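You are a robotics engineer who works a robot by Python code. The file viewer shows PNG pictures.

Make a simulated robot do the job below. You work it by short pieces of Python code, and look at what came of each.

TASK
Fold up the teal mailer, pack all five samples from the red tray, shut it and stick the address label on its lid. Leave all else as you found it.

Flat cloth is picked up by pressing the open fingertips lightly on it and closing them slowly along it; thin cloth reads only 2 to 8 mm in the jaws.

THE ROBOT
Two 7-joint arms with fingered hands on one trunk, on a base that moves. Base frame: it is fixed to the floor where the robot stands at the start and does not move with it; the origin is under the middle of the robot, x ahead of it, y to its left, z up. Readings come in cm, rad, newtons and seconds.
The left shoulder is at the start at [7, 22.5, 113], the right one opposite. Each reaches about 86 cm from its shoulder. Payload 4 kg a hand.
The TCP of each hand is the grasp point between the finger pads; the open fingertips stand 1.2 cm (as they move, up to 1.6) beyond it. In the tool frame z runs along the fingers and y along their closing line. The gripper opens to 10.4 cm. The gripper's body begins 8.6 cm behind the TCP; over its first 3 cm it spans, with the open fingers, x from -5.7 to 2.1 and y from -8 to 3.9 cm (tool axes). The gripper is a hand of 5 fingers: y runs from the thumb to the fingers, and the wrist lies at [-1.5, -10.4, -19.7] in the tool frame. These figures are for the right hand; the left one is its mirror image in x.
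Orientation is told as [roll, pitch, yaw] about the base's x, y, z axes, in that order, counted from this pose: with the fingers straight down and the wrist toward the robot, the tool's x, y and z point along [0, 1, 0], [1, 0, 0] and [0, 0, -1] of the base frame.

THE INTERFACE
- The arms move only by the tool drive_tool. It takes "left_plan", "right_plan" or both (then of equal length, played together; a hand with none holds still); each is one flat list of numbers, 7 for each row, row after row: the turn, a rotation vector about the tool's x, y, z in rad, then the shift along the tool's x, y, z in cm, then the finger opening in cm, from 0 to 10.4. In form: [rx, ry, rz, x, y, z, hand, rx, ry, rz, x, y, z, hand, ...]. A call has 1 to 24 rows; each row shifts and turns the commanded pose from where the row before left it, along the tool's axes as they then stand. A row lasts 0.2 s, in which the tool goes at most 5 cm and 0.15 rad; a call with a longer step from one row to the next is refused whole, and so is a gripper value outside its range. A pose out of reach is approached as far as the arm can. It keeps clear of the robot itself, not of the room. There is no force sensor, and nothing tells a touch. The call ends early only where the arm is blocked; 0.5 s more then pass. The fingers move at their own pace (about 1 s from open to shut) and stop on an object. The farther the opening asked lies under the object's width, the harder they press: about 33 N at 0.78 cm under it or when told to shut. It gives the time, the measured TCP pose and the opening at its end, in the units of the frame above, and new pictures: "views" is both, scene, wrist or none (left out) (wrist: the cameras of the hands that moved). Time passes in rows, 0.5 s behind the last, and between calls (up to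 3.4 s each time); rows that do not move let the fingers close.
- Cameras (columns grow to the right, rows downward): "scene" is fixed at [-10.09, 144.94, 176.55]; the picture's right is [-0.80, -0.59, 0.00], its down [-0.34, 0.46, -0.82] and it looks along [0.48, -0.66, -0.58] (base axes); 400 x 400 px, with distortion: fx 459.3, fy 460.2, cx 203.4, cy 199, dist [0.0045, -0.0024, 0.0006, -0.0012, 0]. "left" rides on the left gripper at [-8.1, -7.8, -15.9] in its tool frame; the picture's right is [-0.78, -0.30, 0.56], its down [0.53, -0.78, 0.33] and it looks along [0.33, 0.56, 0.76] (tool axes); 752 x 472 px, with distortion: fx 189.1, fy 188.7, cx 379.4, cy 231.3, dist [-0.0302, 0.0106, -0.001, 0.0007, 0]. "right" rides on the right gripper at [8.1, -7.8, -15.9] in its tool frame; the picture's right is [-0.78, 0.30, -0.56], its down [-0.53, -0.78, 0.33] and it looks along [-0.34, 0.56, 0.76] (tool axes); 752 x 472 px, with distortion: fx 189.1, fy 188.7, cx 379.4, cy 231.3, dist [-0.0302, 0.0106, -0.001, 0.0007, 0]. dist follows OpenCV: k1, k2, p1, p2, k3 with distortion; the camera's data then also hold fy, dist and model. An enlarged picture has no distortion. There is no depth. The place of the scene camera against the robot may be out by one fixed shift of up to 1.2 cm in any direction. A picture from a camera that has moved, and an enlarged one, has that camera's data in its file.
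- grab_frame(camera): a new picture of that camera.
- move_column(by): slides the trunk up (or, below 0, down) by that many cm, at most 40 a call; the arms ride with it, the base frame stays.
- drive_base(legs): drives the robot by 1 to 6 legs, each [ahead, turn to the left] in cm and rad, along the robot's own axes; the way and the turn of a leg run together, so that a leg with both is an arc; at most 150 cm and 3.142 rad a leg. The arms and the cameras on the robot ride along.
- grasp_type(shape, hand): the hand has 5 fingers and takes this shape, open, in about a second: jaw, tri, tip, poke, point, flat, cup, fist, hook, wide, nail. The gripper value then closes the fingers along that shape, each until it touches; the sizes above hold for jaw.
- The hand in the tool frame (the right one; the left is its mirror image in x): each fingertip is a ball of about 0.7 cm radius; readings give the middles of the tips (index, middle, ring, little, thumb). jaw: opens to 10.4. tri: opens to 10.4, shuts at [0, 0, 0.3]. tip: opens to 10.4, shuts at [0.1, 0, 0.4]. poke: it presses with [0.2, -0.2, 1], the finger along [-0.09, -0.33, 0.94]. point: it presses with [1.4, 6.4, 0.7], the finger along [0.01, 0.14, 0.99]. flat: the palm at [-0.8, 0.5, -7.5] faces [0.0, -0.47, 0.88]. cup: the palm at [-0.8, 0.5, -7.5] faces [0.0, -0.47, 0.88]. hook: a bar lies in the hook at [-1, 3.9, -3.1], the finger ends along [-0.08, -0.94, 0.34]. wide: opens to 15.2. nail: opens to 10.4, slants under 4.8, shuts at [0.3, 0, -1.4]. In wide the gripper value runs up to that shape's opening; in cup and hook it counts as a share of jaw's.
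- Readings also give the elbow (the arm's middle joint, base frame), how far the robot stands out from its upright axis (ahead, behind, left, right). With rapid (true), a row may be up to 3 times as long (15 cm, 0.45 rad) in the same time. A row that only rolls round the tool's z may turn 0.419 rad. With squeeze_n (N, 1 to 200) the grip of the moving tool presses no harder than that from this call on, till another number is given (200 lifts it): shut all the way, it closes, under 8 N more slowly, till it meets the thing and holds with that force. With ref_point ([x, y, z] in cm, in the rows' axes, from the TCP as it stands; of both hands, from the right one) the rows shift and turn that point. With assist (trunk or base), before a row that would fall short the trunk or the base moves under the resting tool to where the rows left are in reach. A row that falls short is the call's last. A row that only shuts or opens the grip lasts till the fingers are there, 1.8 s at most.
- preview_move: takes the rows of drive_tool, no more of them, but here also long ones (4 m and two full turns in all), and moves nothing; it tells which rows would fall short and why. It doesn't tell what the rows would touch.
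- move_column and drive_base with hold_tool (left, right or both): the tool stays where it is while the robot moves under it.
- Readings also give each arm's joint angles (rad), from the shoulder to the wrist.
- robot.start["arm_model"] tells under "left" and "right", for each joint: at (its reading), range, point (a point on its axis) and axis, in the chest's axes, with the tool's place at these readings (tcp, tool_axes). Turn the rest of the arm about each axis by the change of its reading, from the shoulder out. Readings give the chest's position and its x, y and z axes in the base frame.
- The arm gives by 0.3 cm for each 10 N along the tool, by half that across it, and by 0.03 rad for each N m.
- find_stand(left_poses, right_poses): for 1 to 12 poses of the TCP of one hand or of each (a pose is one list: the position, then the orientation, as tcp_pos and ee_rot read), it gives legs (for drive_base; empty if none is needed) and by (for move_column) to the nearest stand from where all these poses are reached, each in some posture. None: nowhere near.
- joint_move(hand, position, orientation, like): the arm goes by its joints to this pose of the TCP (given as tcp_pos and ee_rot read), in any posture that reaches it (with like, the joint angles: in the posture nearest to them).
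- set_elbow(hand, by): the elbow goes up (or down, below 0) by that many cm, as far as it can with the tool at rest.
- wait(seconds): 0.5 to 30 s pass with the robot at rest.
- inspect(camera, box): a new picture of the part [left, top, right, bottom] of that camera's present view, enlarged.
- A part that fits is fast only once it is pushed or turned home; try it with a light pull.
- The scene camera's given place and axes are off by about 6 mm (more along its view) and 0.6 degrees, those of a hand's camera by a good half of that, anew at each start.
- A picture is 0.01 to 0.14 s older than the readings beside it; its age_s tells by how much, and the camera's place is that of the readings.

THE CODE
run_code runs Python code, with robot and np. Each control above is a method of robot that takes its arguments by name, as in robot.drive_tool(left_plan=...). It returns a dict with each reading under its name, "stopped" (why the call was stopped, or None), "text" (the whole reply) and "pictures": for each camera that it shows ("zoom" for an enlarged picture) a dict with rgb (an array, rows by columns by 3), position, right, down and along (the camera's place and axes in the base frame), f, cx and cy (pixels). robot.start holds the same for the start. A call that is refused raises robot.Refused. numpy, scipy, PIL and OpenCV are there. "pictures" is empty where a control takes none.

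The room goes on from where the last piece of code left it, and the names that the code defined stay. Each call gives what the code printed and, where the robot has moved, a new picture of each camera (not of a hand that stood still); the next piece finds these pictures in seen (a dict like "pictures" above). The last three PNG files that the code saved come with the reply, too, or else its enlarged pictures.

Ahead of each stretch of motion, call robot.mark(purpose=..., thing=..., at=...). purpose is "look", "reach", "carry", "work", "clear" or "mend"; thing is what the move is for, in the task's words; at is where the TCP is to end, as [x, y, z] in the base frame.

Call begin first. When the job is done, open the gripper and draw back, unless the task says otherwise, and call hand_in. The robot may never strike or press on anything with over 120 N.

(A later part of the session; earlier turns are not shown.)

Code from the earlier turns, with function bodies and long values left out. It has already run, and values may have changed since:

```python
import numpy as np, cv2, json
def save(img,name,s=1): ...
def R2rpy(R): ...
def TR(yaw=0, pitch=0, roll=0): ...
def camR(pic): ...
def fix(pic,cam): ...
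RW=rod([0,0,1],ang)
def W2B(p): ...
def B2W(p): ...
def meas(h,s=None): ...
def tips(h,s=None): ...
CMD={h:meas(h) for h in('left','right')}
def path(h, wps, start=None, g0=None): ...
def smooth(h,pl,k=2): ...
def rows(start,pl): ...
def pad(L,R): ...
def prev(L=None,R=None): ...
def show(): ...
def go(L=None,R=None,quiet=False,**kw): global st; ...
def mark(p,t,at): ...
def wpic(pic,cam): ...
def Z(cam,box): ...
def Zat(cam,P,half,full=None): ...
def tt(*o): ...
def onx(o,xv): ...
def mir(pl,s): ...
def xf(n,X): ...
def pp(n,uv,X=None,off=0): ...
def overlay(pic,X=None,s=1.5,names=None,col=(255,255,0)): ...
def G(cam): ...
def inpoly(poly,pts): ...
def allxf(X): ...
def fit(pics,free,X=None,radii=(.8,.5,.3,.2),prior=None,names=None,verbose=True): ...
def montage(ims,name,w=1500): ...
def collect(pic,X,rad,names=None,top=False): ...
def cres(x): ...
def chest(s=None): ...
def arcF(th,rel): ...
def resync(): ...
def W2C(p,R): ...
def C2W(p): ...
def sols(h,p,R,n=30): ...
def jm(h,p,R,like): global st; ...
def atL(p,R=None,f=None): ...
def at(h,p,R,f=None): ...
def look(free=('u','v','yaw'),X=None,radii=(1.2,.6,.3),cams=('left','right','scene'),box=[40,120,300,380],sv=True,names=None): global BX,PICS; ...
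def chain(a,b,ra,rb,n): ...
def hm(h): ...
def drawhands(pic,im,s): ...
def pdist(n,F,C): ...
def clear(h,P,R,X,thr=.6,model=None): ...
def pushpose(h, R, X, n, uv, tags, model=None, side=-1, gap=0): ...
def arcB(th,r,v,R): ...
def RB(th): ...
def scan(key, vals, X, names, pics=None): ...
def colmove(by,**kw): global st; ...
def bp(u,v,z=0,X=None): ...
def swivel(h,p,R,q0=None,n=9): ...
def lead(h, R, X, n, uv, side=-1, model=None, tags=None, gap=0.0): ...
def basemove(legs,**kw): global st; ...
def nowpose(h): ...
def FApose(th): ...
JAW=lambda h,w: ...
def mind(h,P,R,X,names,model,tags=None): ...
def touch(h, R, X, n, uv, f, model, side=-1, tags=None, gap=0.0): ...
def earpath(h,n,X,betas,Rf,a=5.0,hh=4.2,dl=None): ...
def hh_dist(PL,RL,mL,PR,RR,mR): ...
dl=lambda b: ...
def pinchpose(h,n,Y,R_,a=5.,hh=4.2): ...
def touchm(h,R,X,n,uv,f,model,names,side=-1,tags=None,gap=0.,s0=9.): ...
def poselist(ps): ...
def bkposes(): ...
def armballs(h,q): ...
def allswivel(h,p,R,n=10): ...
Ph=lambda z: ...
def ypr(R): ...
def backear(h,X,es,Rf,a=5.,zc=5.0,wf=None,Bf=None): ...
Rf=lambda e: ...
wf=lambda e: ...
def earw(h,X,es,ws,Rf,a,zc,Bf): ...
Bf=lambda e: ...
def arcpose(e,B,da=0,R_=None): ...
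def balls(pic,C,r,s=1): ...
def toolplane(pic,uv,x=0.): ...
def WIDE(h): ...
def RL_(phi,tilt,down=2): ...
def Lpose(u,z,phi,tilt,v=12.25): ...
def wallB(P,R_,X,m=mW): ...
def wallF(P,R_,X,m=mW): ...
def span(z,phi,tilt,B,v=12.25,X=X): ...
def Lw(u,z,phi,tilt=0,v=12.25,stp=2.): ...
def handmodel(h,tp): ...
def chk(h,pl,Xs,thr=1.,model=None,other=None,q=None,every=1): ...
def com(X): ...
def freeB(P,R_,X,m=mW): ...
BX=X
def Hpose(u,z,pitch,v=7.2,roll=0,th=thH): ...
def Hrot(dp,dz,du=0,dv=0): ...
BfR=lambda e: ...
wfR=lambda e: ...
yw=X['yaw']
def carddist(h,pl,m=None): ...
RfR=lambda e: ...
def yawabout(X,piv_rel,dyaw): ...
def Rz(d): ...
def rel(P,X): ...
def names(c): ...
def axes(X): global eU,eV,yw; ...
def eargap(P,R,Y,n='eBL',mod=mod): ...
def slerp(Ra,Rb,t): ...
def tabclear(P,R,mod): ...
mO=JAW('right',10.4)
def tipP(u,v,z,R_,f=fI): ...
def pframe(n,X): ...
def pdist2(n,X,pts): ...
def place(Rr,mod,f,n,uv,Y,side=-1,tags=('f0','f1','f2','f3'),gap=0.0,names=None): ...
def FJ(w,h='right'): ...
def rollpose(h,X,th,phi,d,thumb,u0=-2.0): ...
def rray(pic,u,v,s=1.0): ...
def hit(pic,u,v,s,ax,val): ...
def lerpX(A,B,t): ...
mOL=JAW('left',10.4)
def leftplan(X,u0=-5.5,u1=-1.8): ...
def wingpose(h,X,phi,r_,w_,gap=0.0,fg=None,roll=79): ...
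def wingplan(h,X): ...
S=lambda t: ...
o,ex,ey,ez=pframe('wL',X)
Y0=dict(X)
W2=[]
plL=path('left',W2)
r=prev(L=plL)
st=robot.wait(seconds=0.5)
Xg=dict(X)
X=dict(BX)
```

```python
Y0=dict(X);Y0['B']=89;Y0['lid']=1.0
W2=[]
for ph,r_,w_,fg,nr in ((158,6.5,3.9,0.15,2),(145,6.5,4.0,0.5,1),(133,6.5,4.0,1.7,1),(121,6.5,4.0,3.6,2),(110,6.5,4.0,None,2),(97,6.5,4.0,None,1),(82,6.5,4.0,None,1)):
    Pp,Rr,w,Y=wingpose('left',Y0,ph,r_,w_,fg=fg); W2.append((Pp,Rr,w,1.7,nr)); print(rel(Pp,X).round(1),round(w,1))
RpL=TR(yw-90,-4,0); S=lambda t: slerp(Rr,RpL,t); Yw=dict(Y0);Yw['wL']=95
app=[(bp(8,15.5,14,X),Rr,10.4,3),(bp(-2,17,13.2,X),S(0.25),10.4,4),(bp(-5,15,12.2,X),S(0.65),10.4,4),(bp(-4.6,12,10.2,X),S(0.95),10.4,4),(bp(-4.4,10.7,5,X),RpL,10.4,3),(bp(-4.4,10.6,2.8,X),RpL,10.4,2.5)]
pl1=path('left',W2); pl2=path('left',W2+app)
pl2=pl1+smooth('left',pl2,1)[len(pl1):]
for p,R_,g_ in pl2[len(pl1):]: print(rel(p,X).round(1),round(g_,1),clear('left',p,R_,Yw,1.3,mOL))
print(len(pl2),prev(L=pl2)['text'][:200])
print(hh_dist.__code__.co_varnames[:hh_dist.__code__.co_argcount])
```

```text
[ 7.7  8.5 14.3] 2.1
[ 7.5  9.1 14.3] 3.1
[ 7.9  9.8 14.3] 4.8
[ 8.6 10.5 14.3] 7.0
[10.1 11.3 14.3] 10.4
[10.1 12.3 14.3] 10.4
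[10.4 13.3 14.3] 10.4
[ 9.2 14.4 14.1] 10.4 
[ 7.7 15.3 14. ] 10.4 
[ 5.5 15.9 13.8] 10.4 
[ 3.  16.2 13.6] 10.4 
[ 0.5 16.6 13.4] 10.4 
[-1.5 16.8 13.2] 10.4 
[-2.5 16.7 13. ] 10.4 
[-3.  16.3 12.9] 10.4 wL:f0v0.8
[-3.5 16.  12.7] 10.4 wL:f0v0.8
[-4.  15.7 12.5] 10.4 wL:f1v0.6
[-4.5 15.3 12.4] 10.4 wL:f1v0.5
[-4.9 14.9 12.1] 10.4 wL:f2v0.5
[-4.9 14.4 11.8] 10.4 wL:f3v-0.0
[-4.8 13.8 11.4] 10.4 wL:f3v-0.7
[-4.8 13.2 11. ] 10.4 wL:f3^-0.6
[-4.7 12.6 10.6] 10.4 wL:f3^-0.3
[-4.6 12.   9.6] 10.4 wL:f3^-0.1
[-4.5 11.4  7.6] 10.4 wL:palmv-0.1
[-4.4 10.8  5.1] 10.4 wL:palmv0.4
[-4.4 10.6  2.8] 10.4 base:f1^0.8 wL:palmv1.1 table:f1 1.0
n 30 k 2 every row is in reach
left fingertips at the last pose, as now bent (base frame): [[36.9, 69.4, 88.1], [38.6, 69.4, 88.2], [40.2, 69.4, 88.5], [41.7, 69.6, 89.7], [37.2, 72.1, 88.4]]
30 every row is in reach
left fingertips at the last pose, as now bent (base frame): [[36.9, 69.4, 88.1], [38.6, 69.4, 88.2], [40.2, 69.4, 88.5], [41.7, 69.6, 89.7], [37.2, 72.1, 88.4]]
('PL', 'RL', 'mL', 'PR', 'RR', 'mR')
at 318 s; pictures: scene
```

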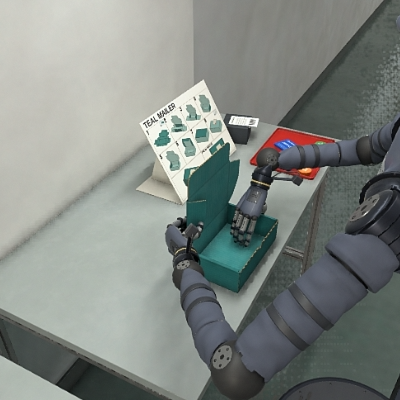

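```python
app=[(bp(8,15.8,14,X),Rr,10.4,3),(bp(-2.5,17.3,13.2,X),S(0.2),10.4,4),(bp(-6.5,15.2,12.4,X),S(0.62),10.4,4),(bp(-6.6,12.2,10.6,X),S(0.97),10.4,4),(bp(-5.5,10.9,6.5,X),RpL,10.4,3),(bp(-4.5,10.6,2.8,X),RpL,10.4,2.5)]
pl2=path('left',W2+app); pl2=pl1+smooth('left',pl2,1)[len(pl1):]
for i,(p,R_,g_) in enumerate(pl2[len(pl1):]): print(i+len(pl1),rel(p,X).round(1),clear('left',p,R_,Yw,1.3,mOL))
mark('clear','teal mailer lid wing',pl2[16][0])
go(L=pl2[:17])
look(('u','v','yaw','B','lid','wL'),Yw,radii=(1.5,0.8,0.4),box=[140,150,280,290]); X=dict(BX); axes(X)
```

```text
10 [ 9.2 14.6 14.1] 
11 [ 7.4 15.6 14. ] 
12 [ 4.5 16.3 13.7] 
13 [ 1.  16.8 13.5] 
14 [-1.8 17.1 13.2] 
15 [-3.1 17.  13.1] 
16 [-3.6 16.7 13. ] 
17 [-4.2 16.4 12.9] 
18 [-4.8 16.1 12.7] 
19 [-5.4 15.8 12.6] 
20 [-5.9 15.5 12.5] 
21 [-6.4 15.2 12.4] 
22 [-6.5 14.7 12.1] wL:f3v1.2
23 [-6.5 14.2 11.8] wL:f3v0.8
24 [-6.5 13.7 11.5] wL:f3v0.9
25 [-6.6 13.2 11.2] wL:f3v1.3
26 [-6.6 12.7 10.9] 
27 [-6.5 12.2 10.2] 
28 [-6.1 11.6  8.6] F:f0^1.0
29 [-5.5 11.   6.6] F:f0^1.3 wL:palm^1.2
30 [-5.  10.8  4.6] wL:palmv1.0
31 [-4.5 10.6  2.8] base:f1^0.8 wL:palmv1.1 table:f1 1.0
left tcp [-15.35   7.84  13.12] err [ 0.18 -0.01  0.15] [ 0.002 -0.002  0.002] w 10.38 elbow [-39.  47.  32.] q [ 0.63  1.11 -1.16  1.82 -0.56  0.53  2.43]
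right tcp [-15.03 -19.72   1.66] err [-0.04  0.11  1.21] [ 0.046 -0.023  0.007] w 9.5 elbow [-40. -47.  22.] q [ 0.5   0.73 -0.81  1.72 -1.8   1.18  2.17]
{'u': (-13.07, ''), 'v': (-9.16, ''), 'yaw': (-3.66, ''), 'B': (88.73, 36), 'lid': (-0.63, 73), 'wL': (92.54, 81)} med 0.075
at 322 s; pictures: scene, left, a.png, b.png, c.png
```

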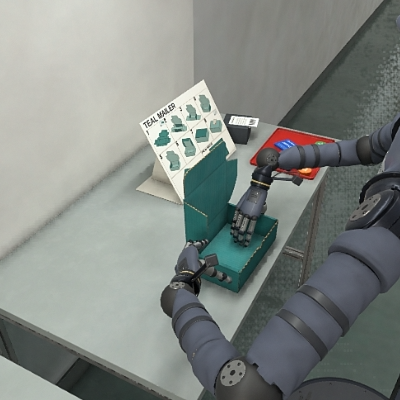

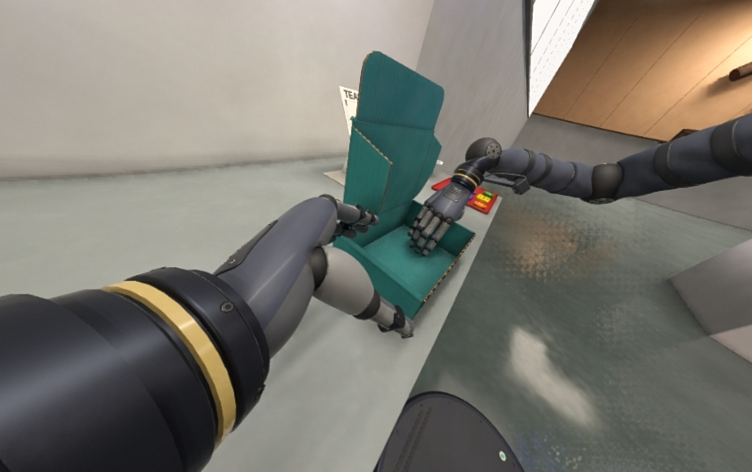

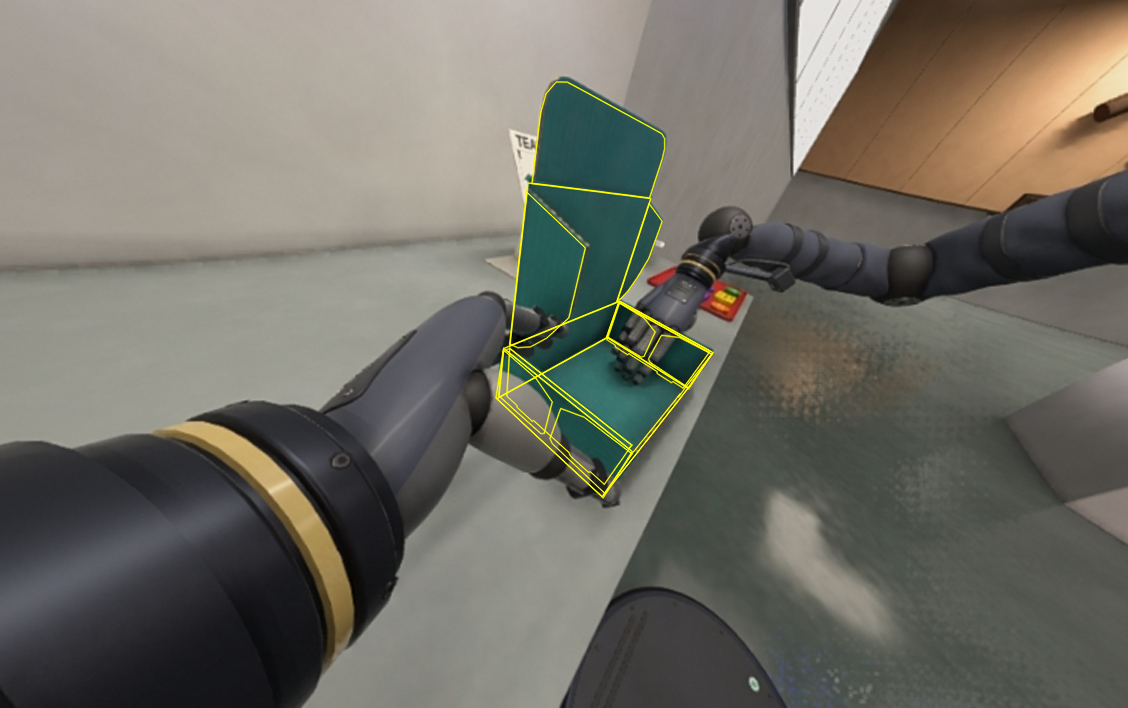

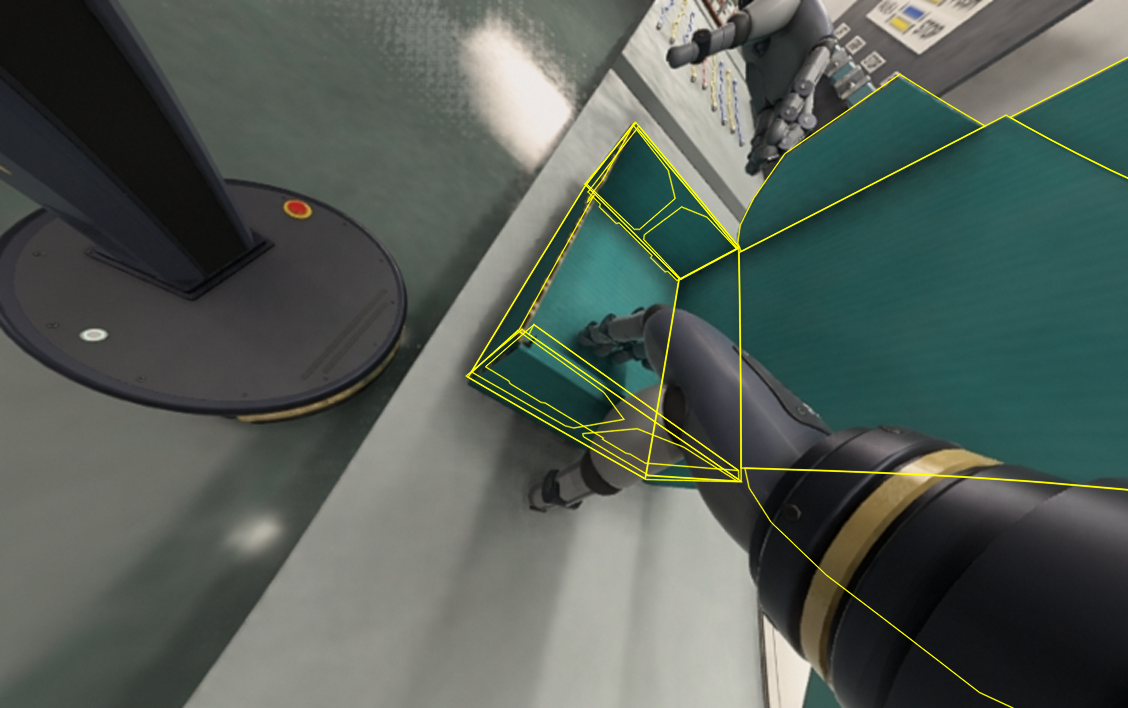

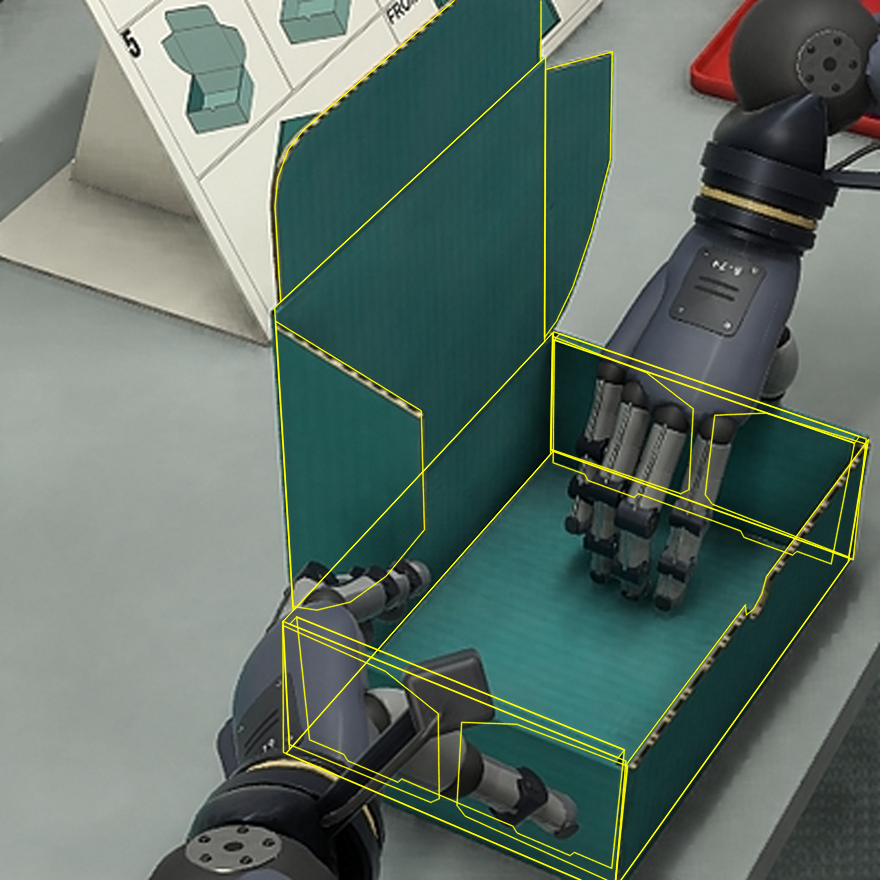

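```python
WR,XS=wingplan('right',X)
Pr,Rr0=CMD['right']; RhR=WR[0][1]; S=lambda t: slerp(Rr0,RhR,t); g0=rel(WR[0][0],X)
appR=[(bp(-1.0,-10.8,3.2,X),Rr0,10.4,3,1),(bp(-1.3,-13.0,10.3,X),S(0.05),10.4,3),(bp(-1.0,-23.0,12.5,X),S(0.33),10.4,4),(bp(5.5,-24.3,13.2,X),S(0.72),10.4,4),(bp(g0[0]+0.6,-21.5,g0[2],X),RhR,10.4,4),(bp(g0[0]+0.6,g0[1],g0[2],X),RhR,10.4,2.6)]
plR=path('right',appR); plR=plR[:2]+smooth('right',plR,1)[2:]; plR=[(p,R_,10.4) for p,R_,_ in plR]
print([clear('right',p,R_,X,1.3,mO) for p,R_,g_ in plR]); print('card',carddist('right',plR))
plL=[(p,R_,10.4) for p,R_,_ in pl2[17:]]
Pe=plL[-1][0]; plL+=[(np.array([Pe[0],Pe[1],z_]),RpL,10.4) for z_ in (1.6,0.55)]
print(len(plL),len(plR))
r=prev(L=plL,R=path('right',appR+WR)); print(r['text'][:60])
r=prev(L=plL,R=plR); print(r['text'][:40])
if 'every row' in r['text'] and carddist('right',plR)>2.5:
    mark('reach','teal mailer lid wing',plR[-1][0])
    go(L=plL,R=plR)
    look(('u','v','yaw','B','lid','wL','wR'),X,radii=(1.0,0.6,0.3),box=[140,130,320,310]); X=dict(BX); axes(X)
    print([rel(t,X).round(1) for t in tips('right')],[rel(t,X).round(1) for t in tips('left')])
```

```text
['base:f1^1.2', '', '', '', '', '', '', '', '', '', '', '', 'wR:f0^1.2', '', '', '', '', '', '', '', 'wR:thv1.1', 'wR:thv0.7']
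card 7.2
17 22
n 35 k 2 every row is in reach
left fingertips at the last pose, as now bent (base frame): [[37.2, 64.8, 85.6], [38.9, 64.9, 85.5], [40.5, 64.9, 85.8], [42.1, 65.3, 87.8], [36.7, 76.5, 86.6]]
right fingertips at the last pose, as now bent (base frame): [[57.3, 54.0, 100.8], [57.3, 53.7, 99.1], [57.5, 53.1, 97.5], [57.4, 50.9, 96.4], [45.6, 52.5, 100.2]]
every row is in reach
left fingertips at the last pose, as n
n 22 k 1 every row is in reach
left fingertips at the last pose, as now bent (base frame): [[37.2, 64.9, 85.6], [38.9, 64.9, 85.5], [40.5, 65.0, 85.8], [42.0, 65.3, 87.8], [36.7, 76.5, 86.6]]
right fingertips at the last pose, as now bent (base frame): [[66.1, 46.4, 99.8], [66.1, 46.1, 98.1], [66.3, 45.5, 96.5], [66.2, 43.3, 95.4], [54.4, 44.9, 99.2]]
every row is in reach
left fingertips at
left tcp [-16.66   1.87   1.56] err [0.14 0.04 1.01] [-0.054 -0.013 -0.004] w 10.31 elbow [-28.  38.  30.] q [ 1.02  0.72 -1.58  1.78 -1.69  0.76  2.47]
right tcp [  1.85 -26.5   13.2 ] err [ 0.06  0.11 -0.03] [-0.003 -0.005 -0.002] w 9.54 elbow [-40. -46.  21.] q [ 0.45  0.66 -0.46  1.18 -0.87  0.78  2.97]
{'u': (-13.12, ''), 'v': (-9.1, ''), 'yaw': (-3.64, ''), 'B': (88.07, 41), 'lid': (-0.01, 54), 'wL': (91.74, 49), 'wR': (1.25, 73)} med 0.053
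[array([ 21.8, -16.1,  13.8]), array([ 22. , -16.2,  12. ]), array([ 22.1, -17. ,  10.5]), array([ 21.7, -19.1,   9.4]), array([ 10.2, -16.3,  13.1])] [array([-4.9,  4.9,  1.2]), array([-3.2,  4.9,  1.1]), array([-1.6,  4.6,  1.4]), array([0. , 5.1, 3.4]), array([-4.2, 16.7,  1.5])]
at 330 s; pictures: scene, right, left, a.png, b.png, c.png
```

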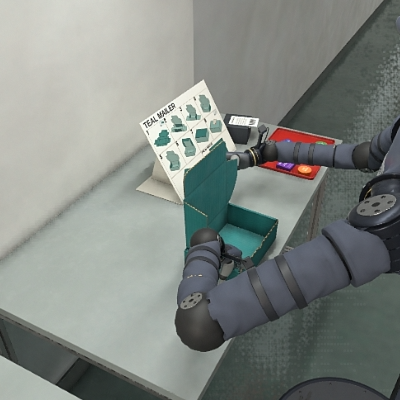

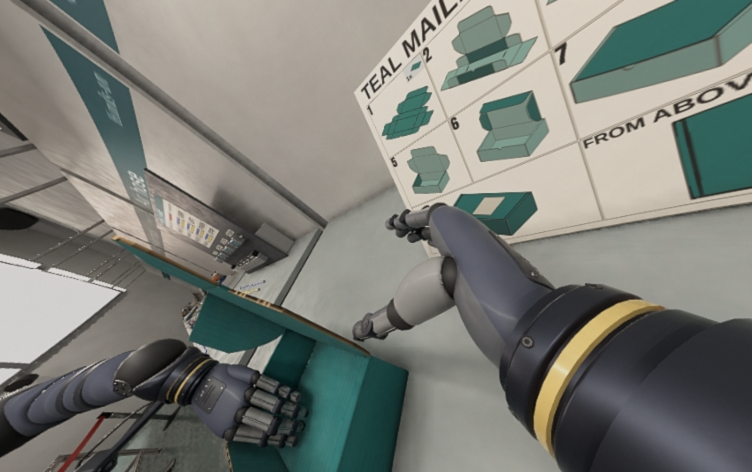

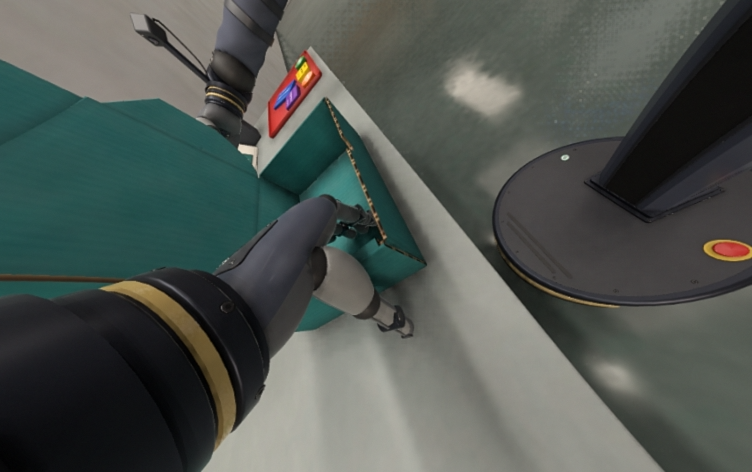

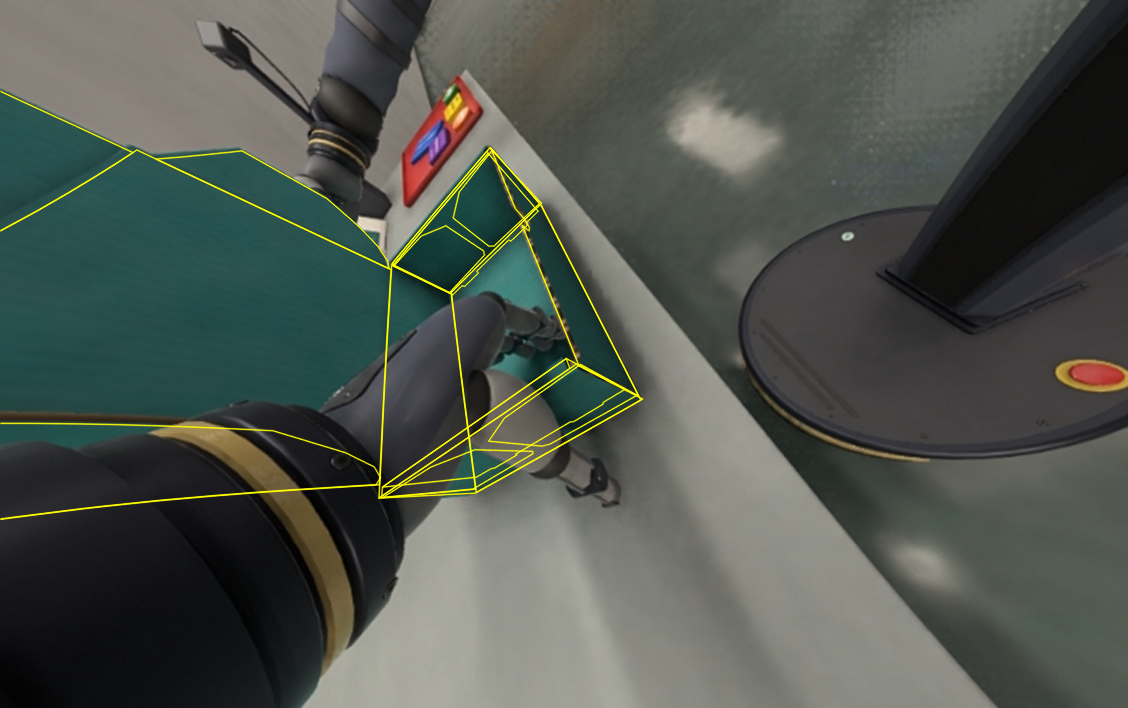

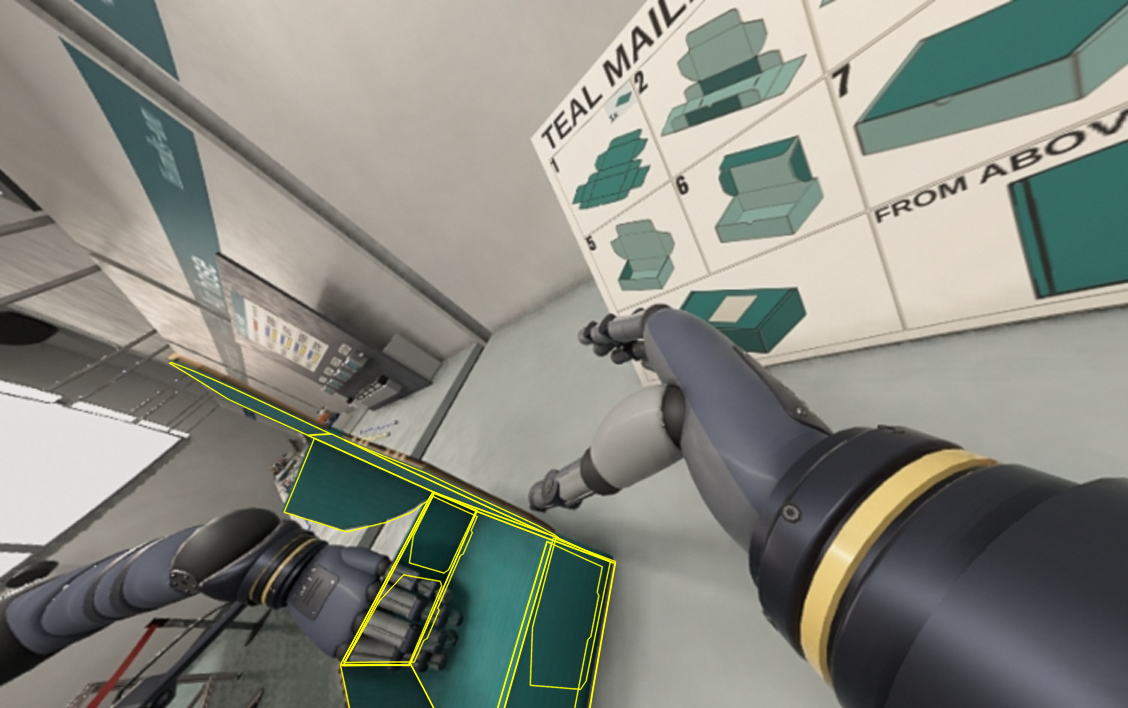

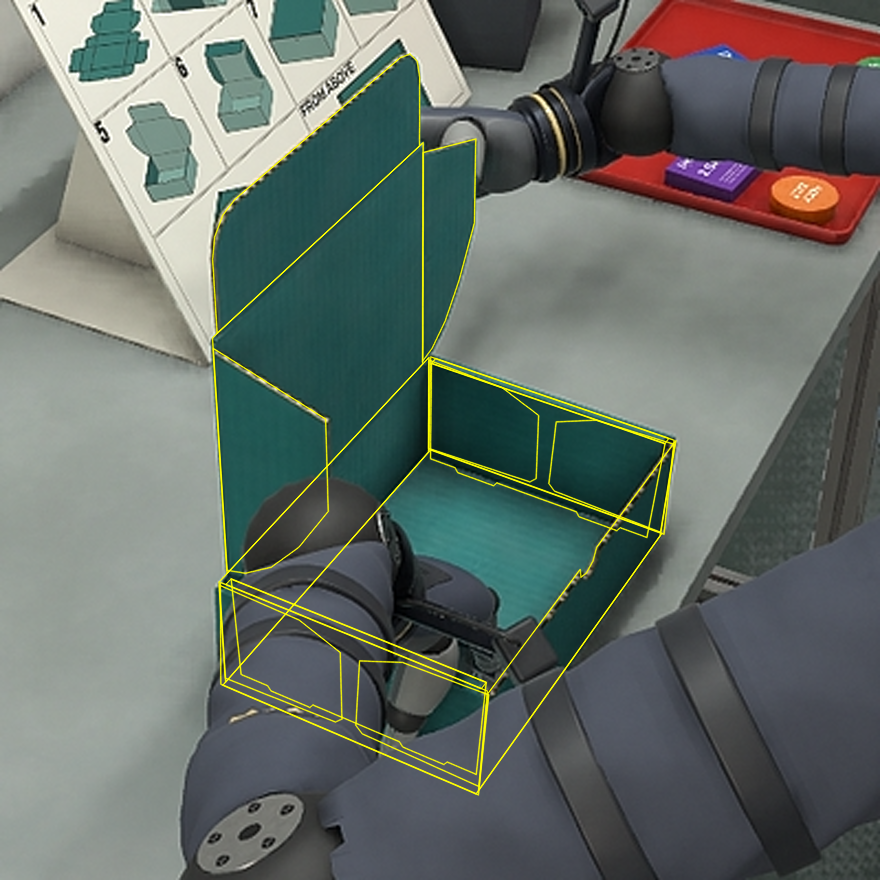

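```python
W2=[]
for ph,r_,w_,fg,nr,Bv in ((0,5.5,4.7,None,1,88.5),(20,5.5,4.7,None,1,90),(40,5.5,4.6,None,1,91),(60,5.8,4.4,None,1,91),(80,6.2,4.1,None,1,91),(97,6.5,3.9,None,1,90.5),(112,6.5,3.9,5.8,2,90),(126,6.5,4.0,3.0,2,90),(138,6.5,4.1,0.9,2,90),(151,6.5,4.1,0.15,2,89.5),(163,6.5,4.1,0.0,2,89.3)):
    Y0=dict(X);Y0['B']=Bv;Y0['lid']=0.5
    Pp,Rr,w,Y=wingpose('right',Y0,ph,r_,w_,fg=fg); W2.append((Pp,Rr,w,1.7,nr))
plR=path('right',W2); plR+=[plR[-1]]*4; print(len(plR))
r=prev(R=plR); print(r['text'][:40])
if 'every row' in r['text']:
    mark('work','teal mailer lid wing',plR[-1][0])
    go(R=plR)
    Xg=dict(Y0);Xg['wR']=168
    look(('u','v','yaw','B','lid','wL'),Xg,radii=(1.0,0.6,0.3),box=[140,130,320,310]); X=dict(BX); axes(X)
    print(st['right_fingertips'],[rel(t,X).round(1) for t in tips('right')])
```

```text
22
n 22 k 1 every row is in reach
right fingertips at the last pose, as now bent (base frame): [[57.0, 53.9, 100.8], [57.1, 53.7, 99.1], [57.2, 53.0, 97.5], [57.2, 50.8, 96.4], [45.3, 52.5, 100.2]]
every row is in reach
right fingertips a
left tcp [-16.61   1.28   1.55] err [ 0.19 -0.54  1.  ] [-0.054 -0.014 -0.004] w 9.79 elbow [-27.  38.  31.] q [ 1.02  0.71 -1.58  1.78 -1.69  0.76  2.47]
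right tcp [ -5.83 -17.7   14.3 ] err [0.09 0.   0.03] [-0.003 -0.005 -0.002] w 1.48 elbow [-44. -51.  25.] q [ 0.42  0.9  -0.88  1.66 -0.37  0.3   2.68]
{'u': (-13.15, ''), 'v': (-9.07, ''), 'yaw': (-3.7, ''), 'B': (88.23, 38), 'lid': (4.76, 89), 'wL': (92.87, 52)} med 0.069
[[0.6, 1.16, 0.29], [-1.07, 1.23, 0.32], [-2.65, 1.5, 0.01], [-4.19, 1.26, -1.22], [0.06, -0.71, 0.06]] [array([ 9. , -7.7, 14.8]), array([ 9.1, -8. , 13.2]), array([ 9.4, -8.6, 11.7]), array([  9.1, -10.1,  10.4]), array([ 7.2, -8.1, 14.3])]
at 338 s; pictures: scene, right, left, a.png, b.png, c.png
```

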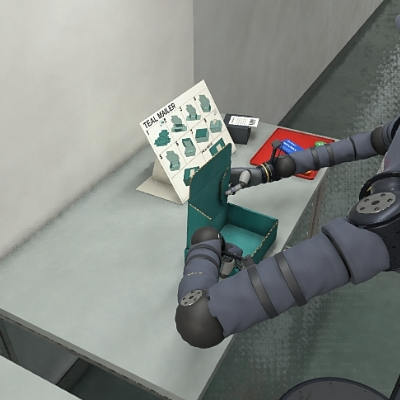

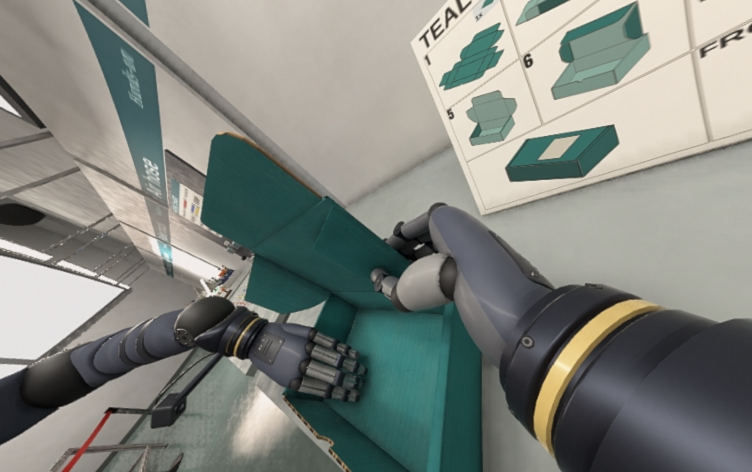

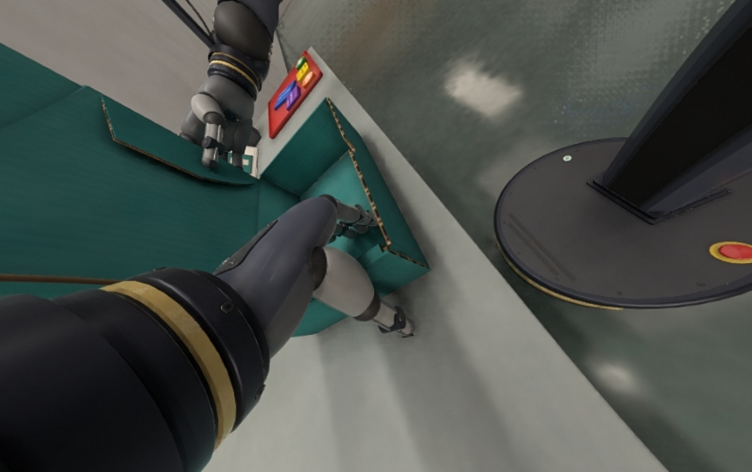

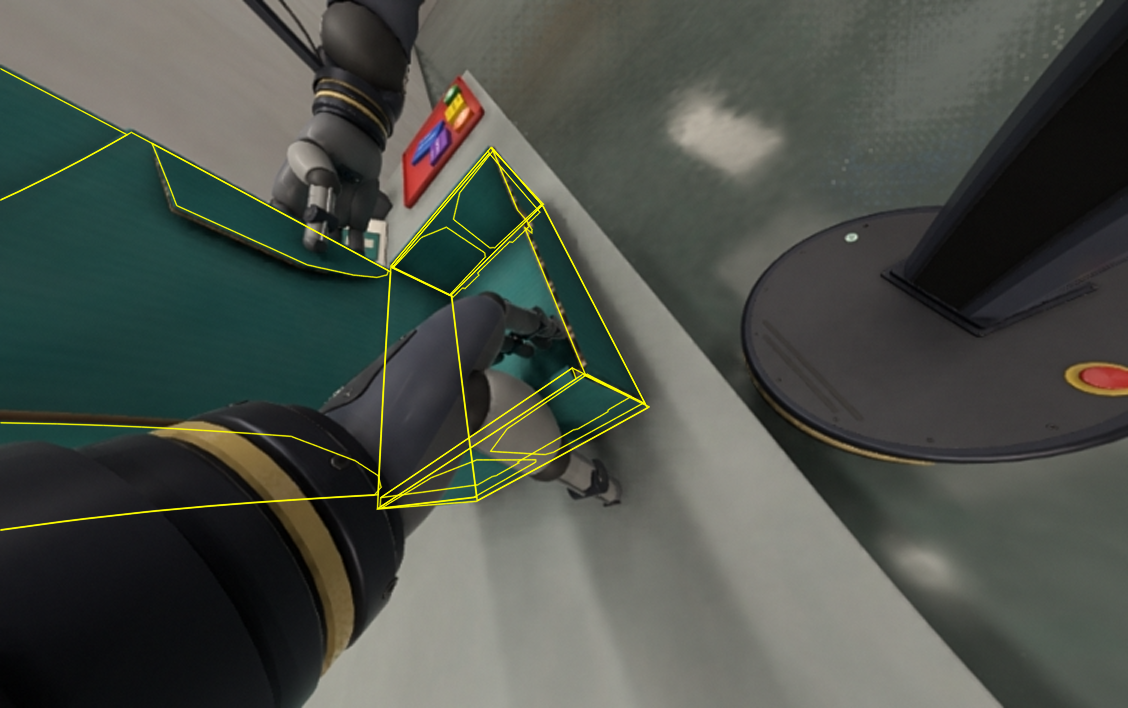

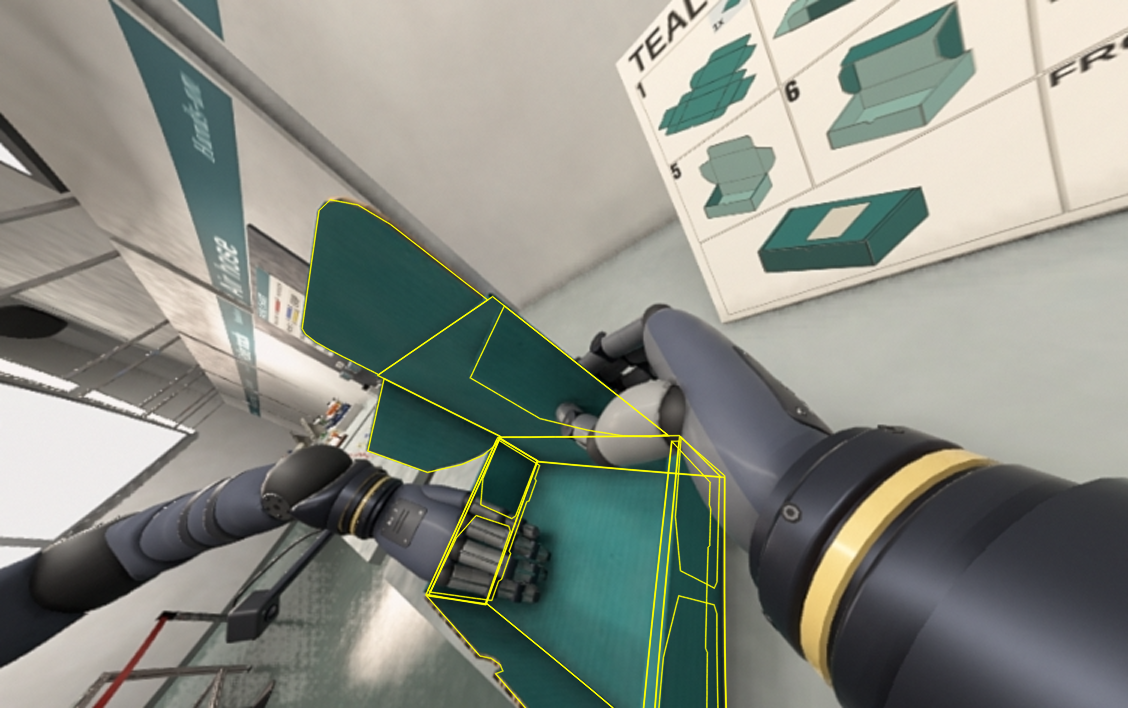

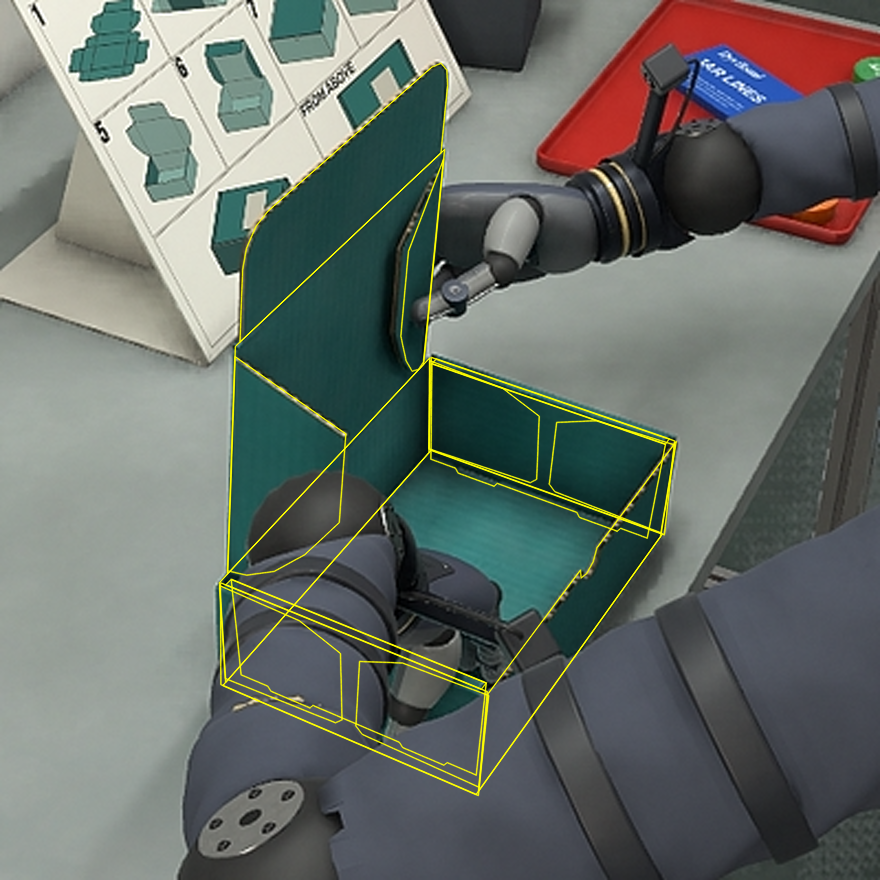

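```python
p=Z('scene',[262,120,346,184]); save(p['rgb'],'a.png',2.5); ps=p
p=Z('scene',[215,105,275,150]); save(p['rgb'],'b.png',2.5)
p=Z('left',[255,35,335,140]); save(p['rgb'],'c.png',1.5)
print([k for k in ('SMP','jm','colmove','basemove','R2rpy','rpy2R') if k in globals()])
def bpose(P_,R_): return [float(x_) for x_ in list(W2B(P_))+list(R2rpy(RW@R_))]
Pm,Rm=meas('right'); print(bpose(Pm,Rm),st['right_tcp_pos'],st['right_ee_rot'])
poses=[bpose(np.array([-7.6,-76.4,1.7]),TR(57,0,0)),bpose(np.array([-19.6,-82,1.7]),TR(-20,0,0)),bpose(np.array([-13,-4.5,1.7]),TR(0,0,0)),bpose(np.array([-13,-14.5,1.7]),TR(0,0,0))]
print(robot.find_stand(right_poses=poses)['text'])
print(st['robot x, y, heading'],st['stands out'])
```

```text
['SMP', 'jm', 'colmove', 'basemove', 'R2rpy', 'rpy2R']
[51.28, 52.98, 100.22, 1.3760000000000001, -0.004999999999999893, 0.09499999999999997] [51.28, 52.98, 100.22] [1.376, -0.005, 0.095]
legs: [[0.0, -0.785], [21.21, 0.0], [0.0, 0.785]]
by: -20.0
[-3.07, 58.59, 0.123] [58.5, 27.0, 48.9, 55.5]
at 339 s; pictures: scene, left, a.png, b.png, c.png
```

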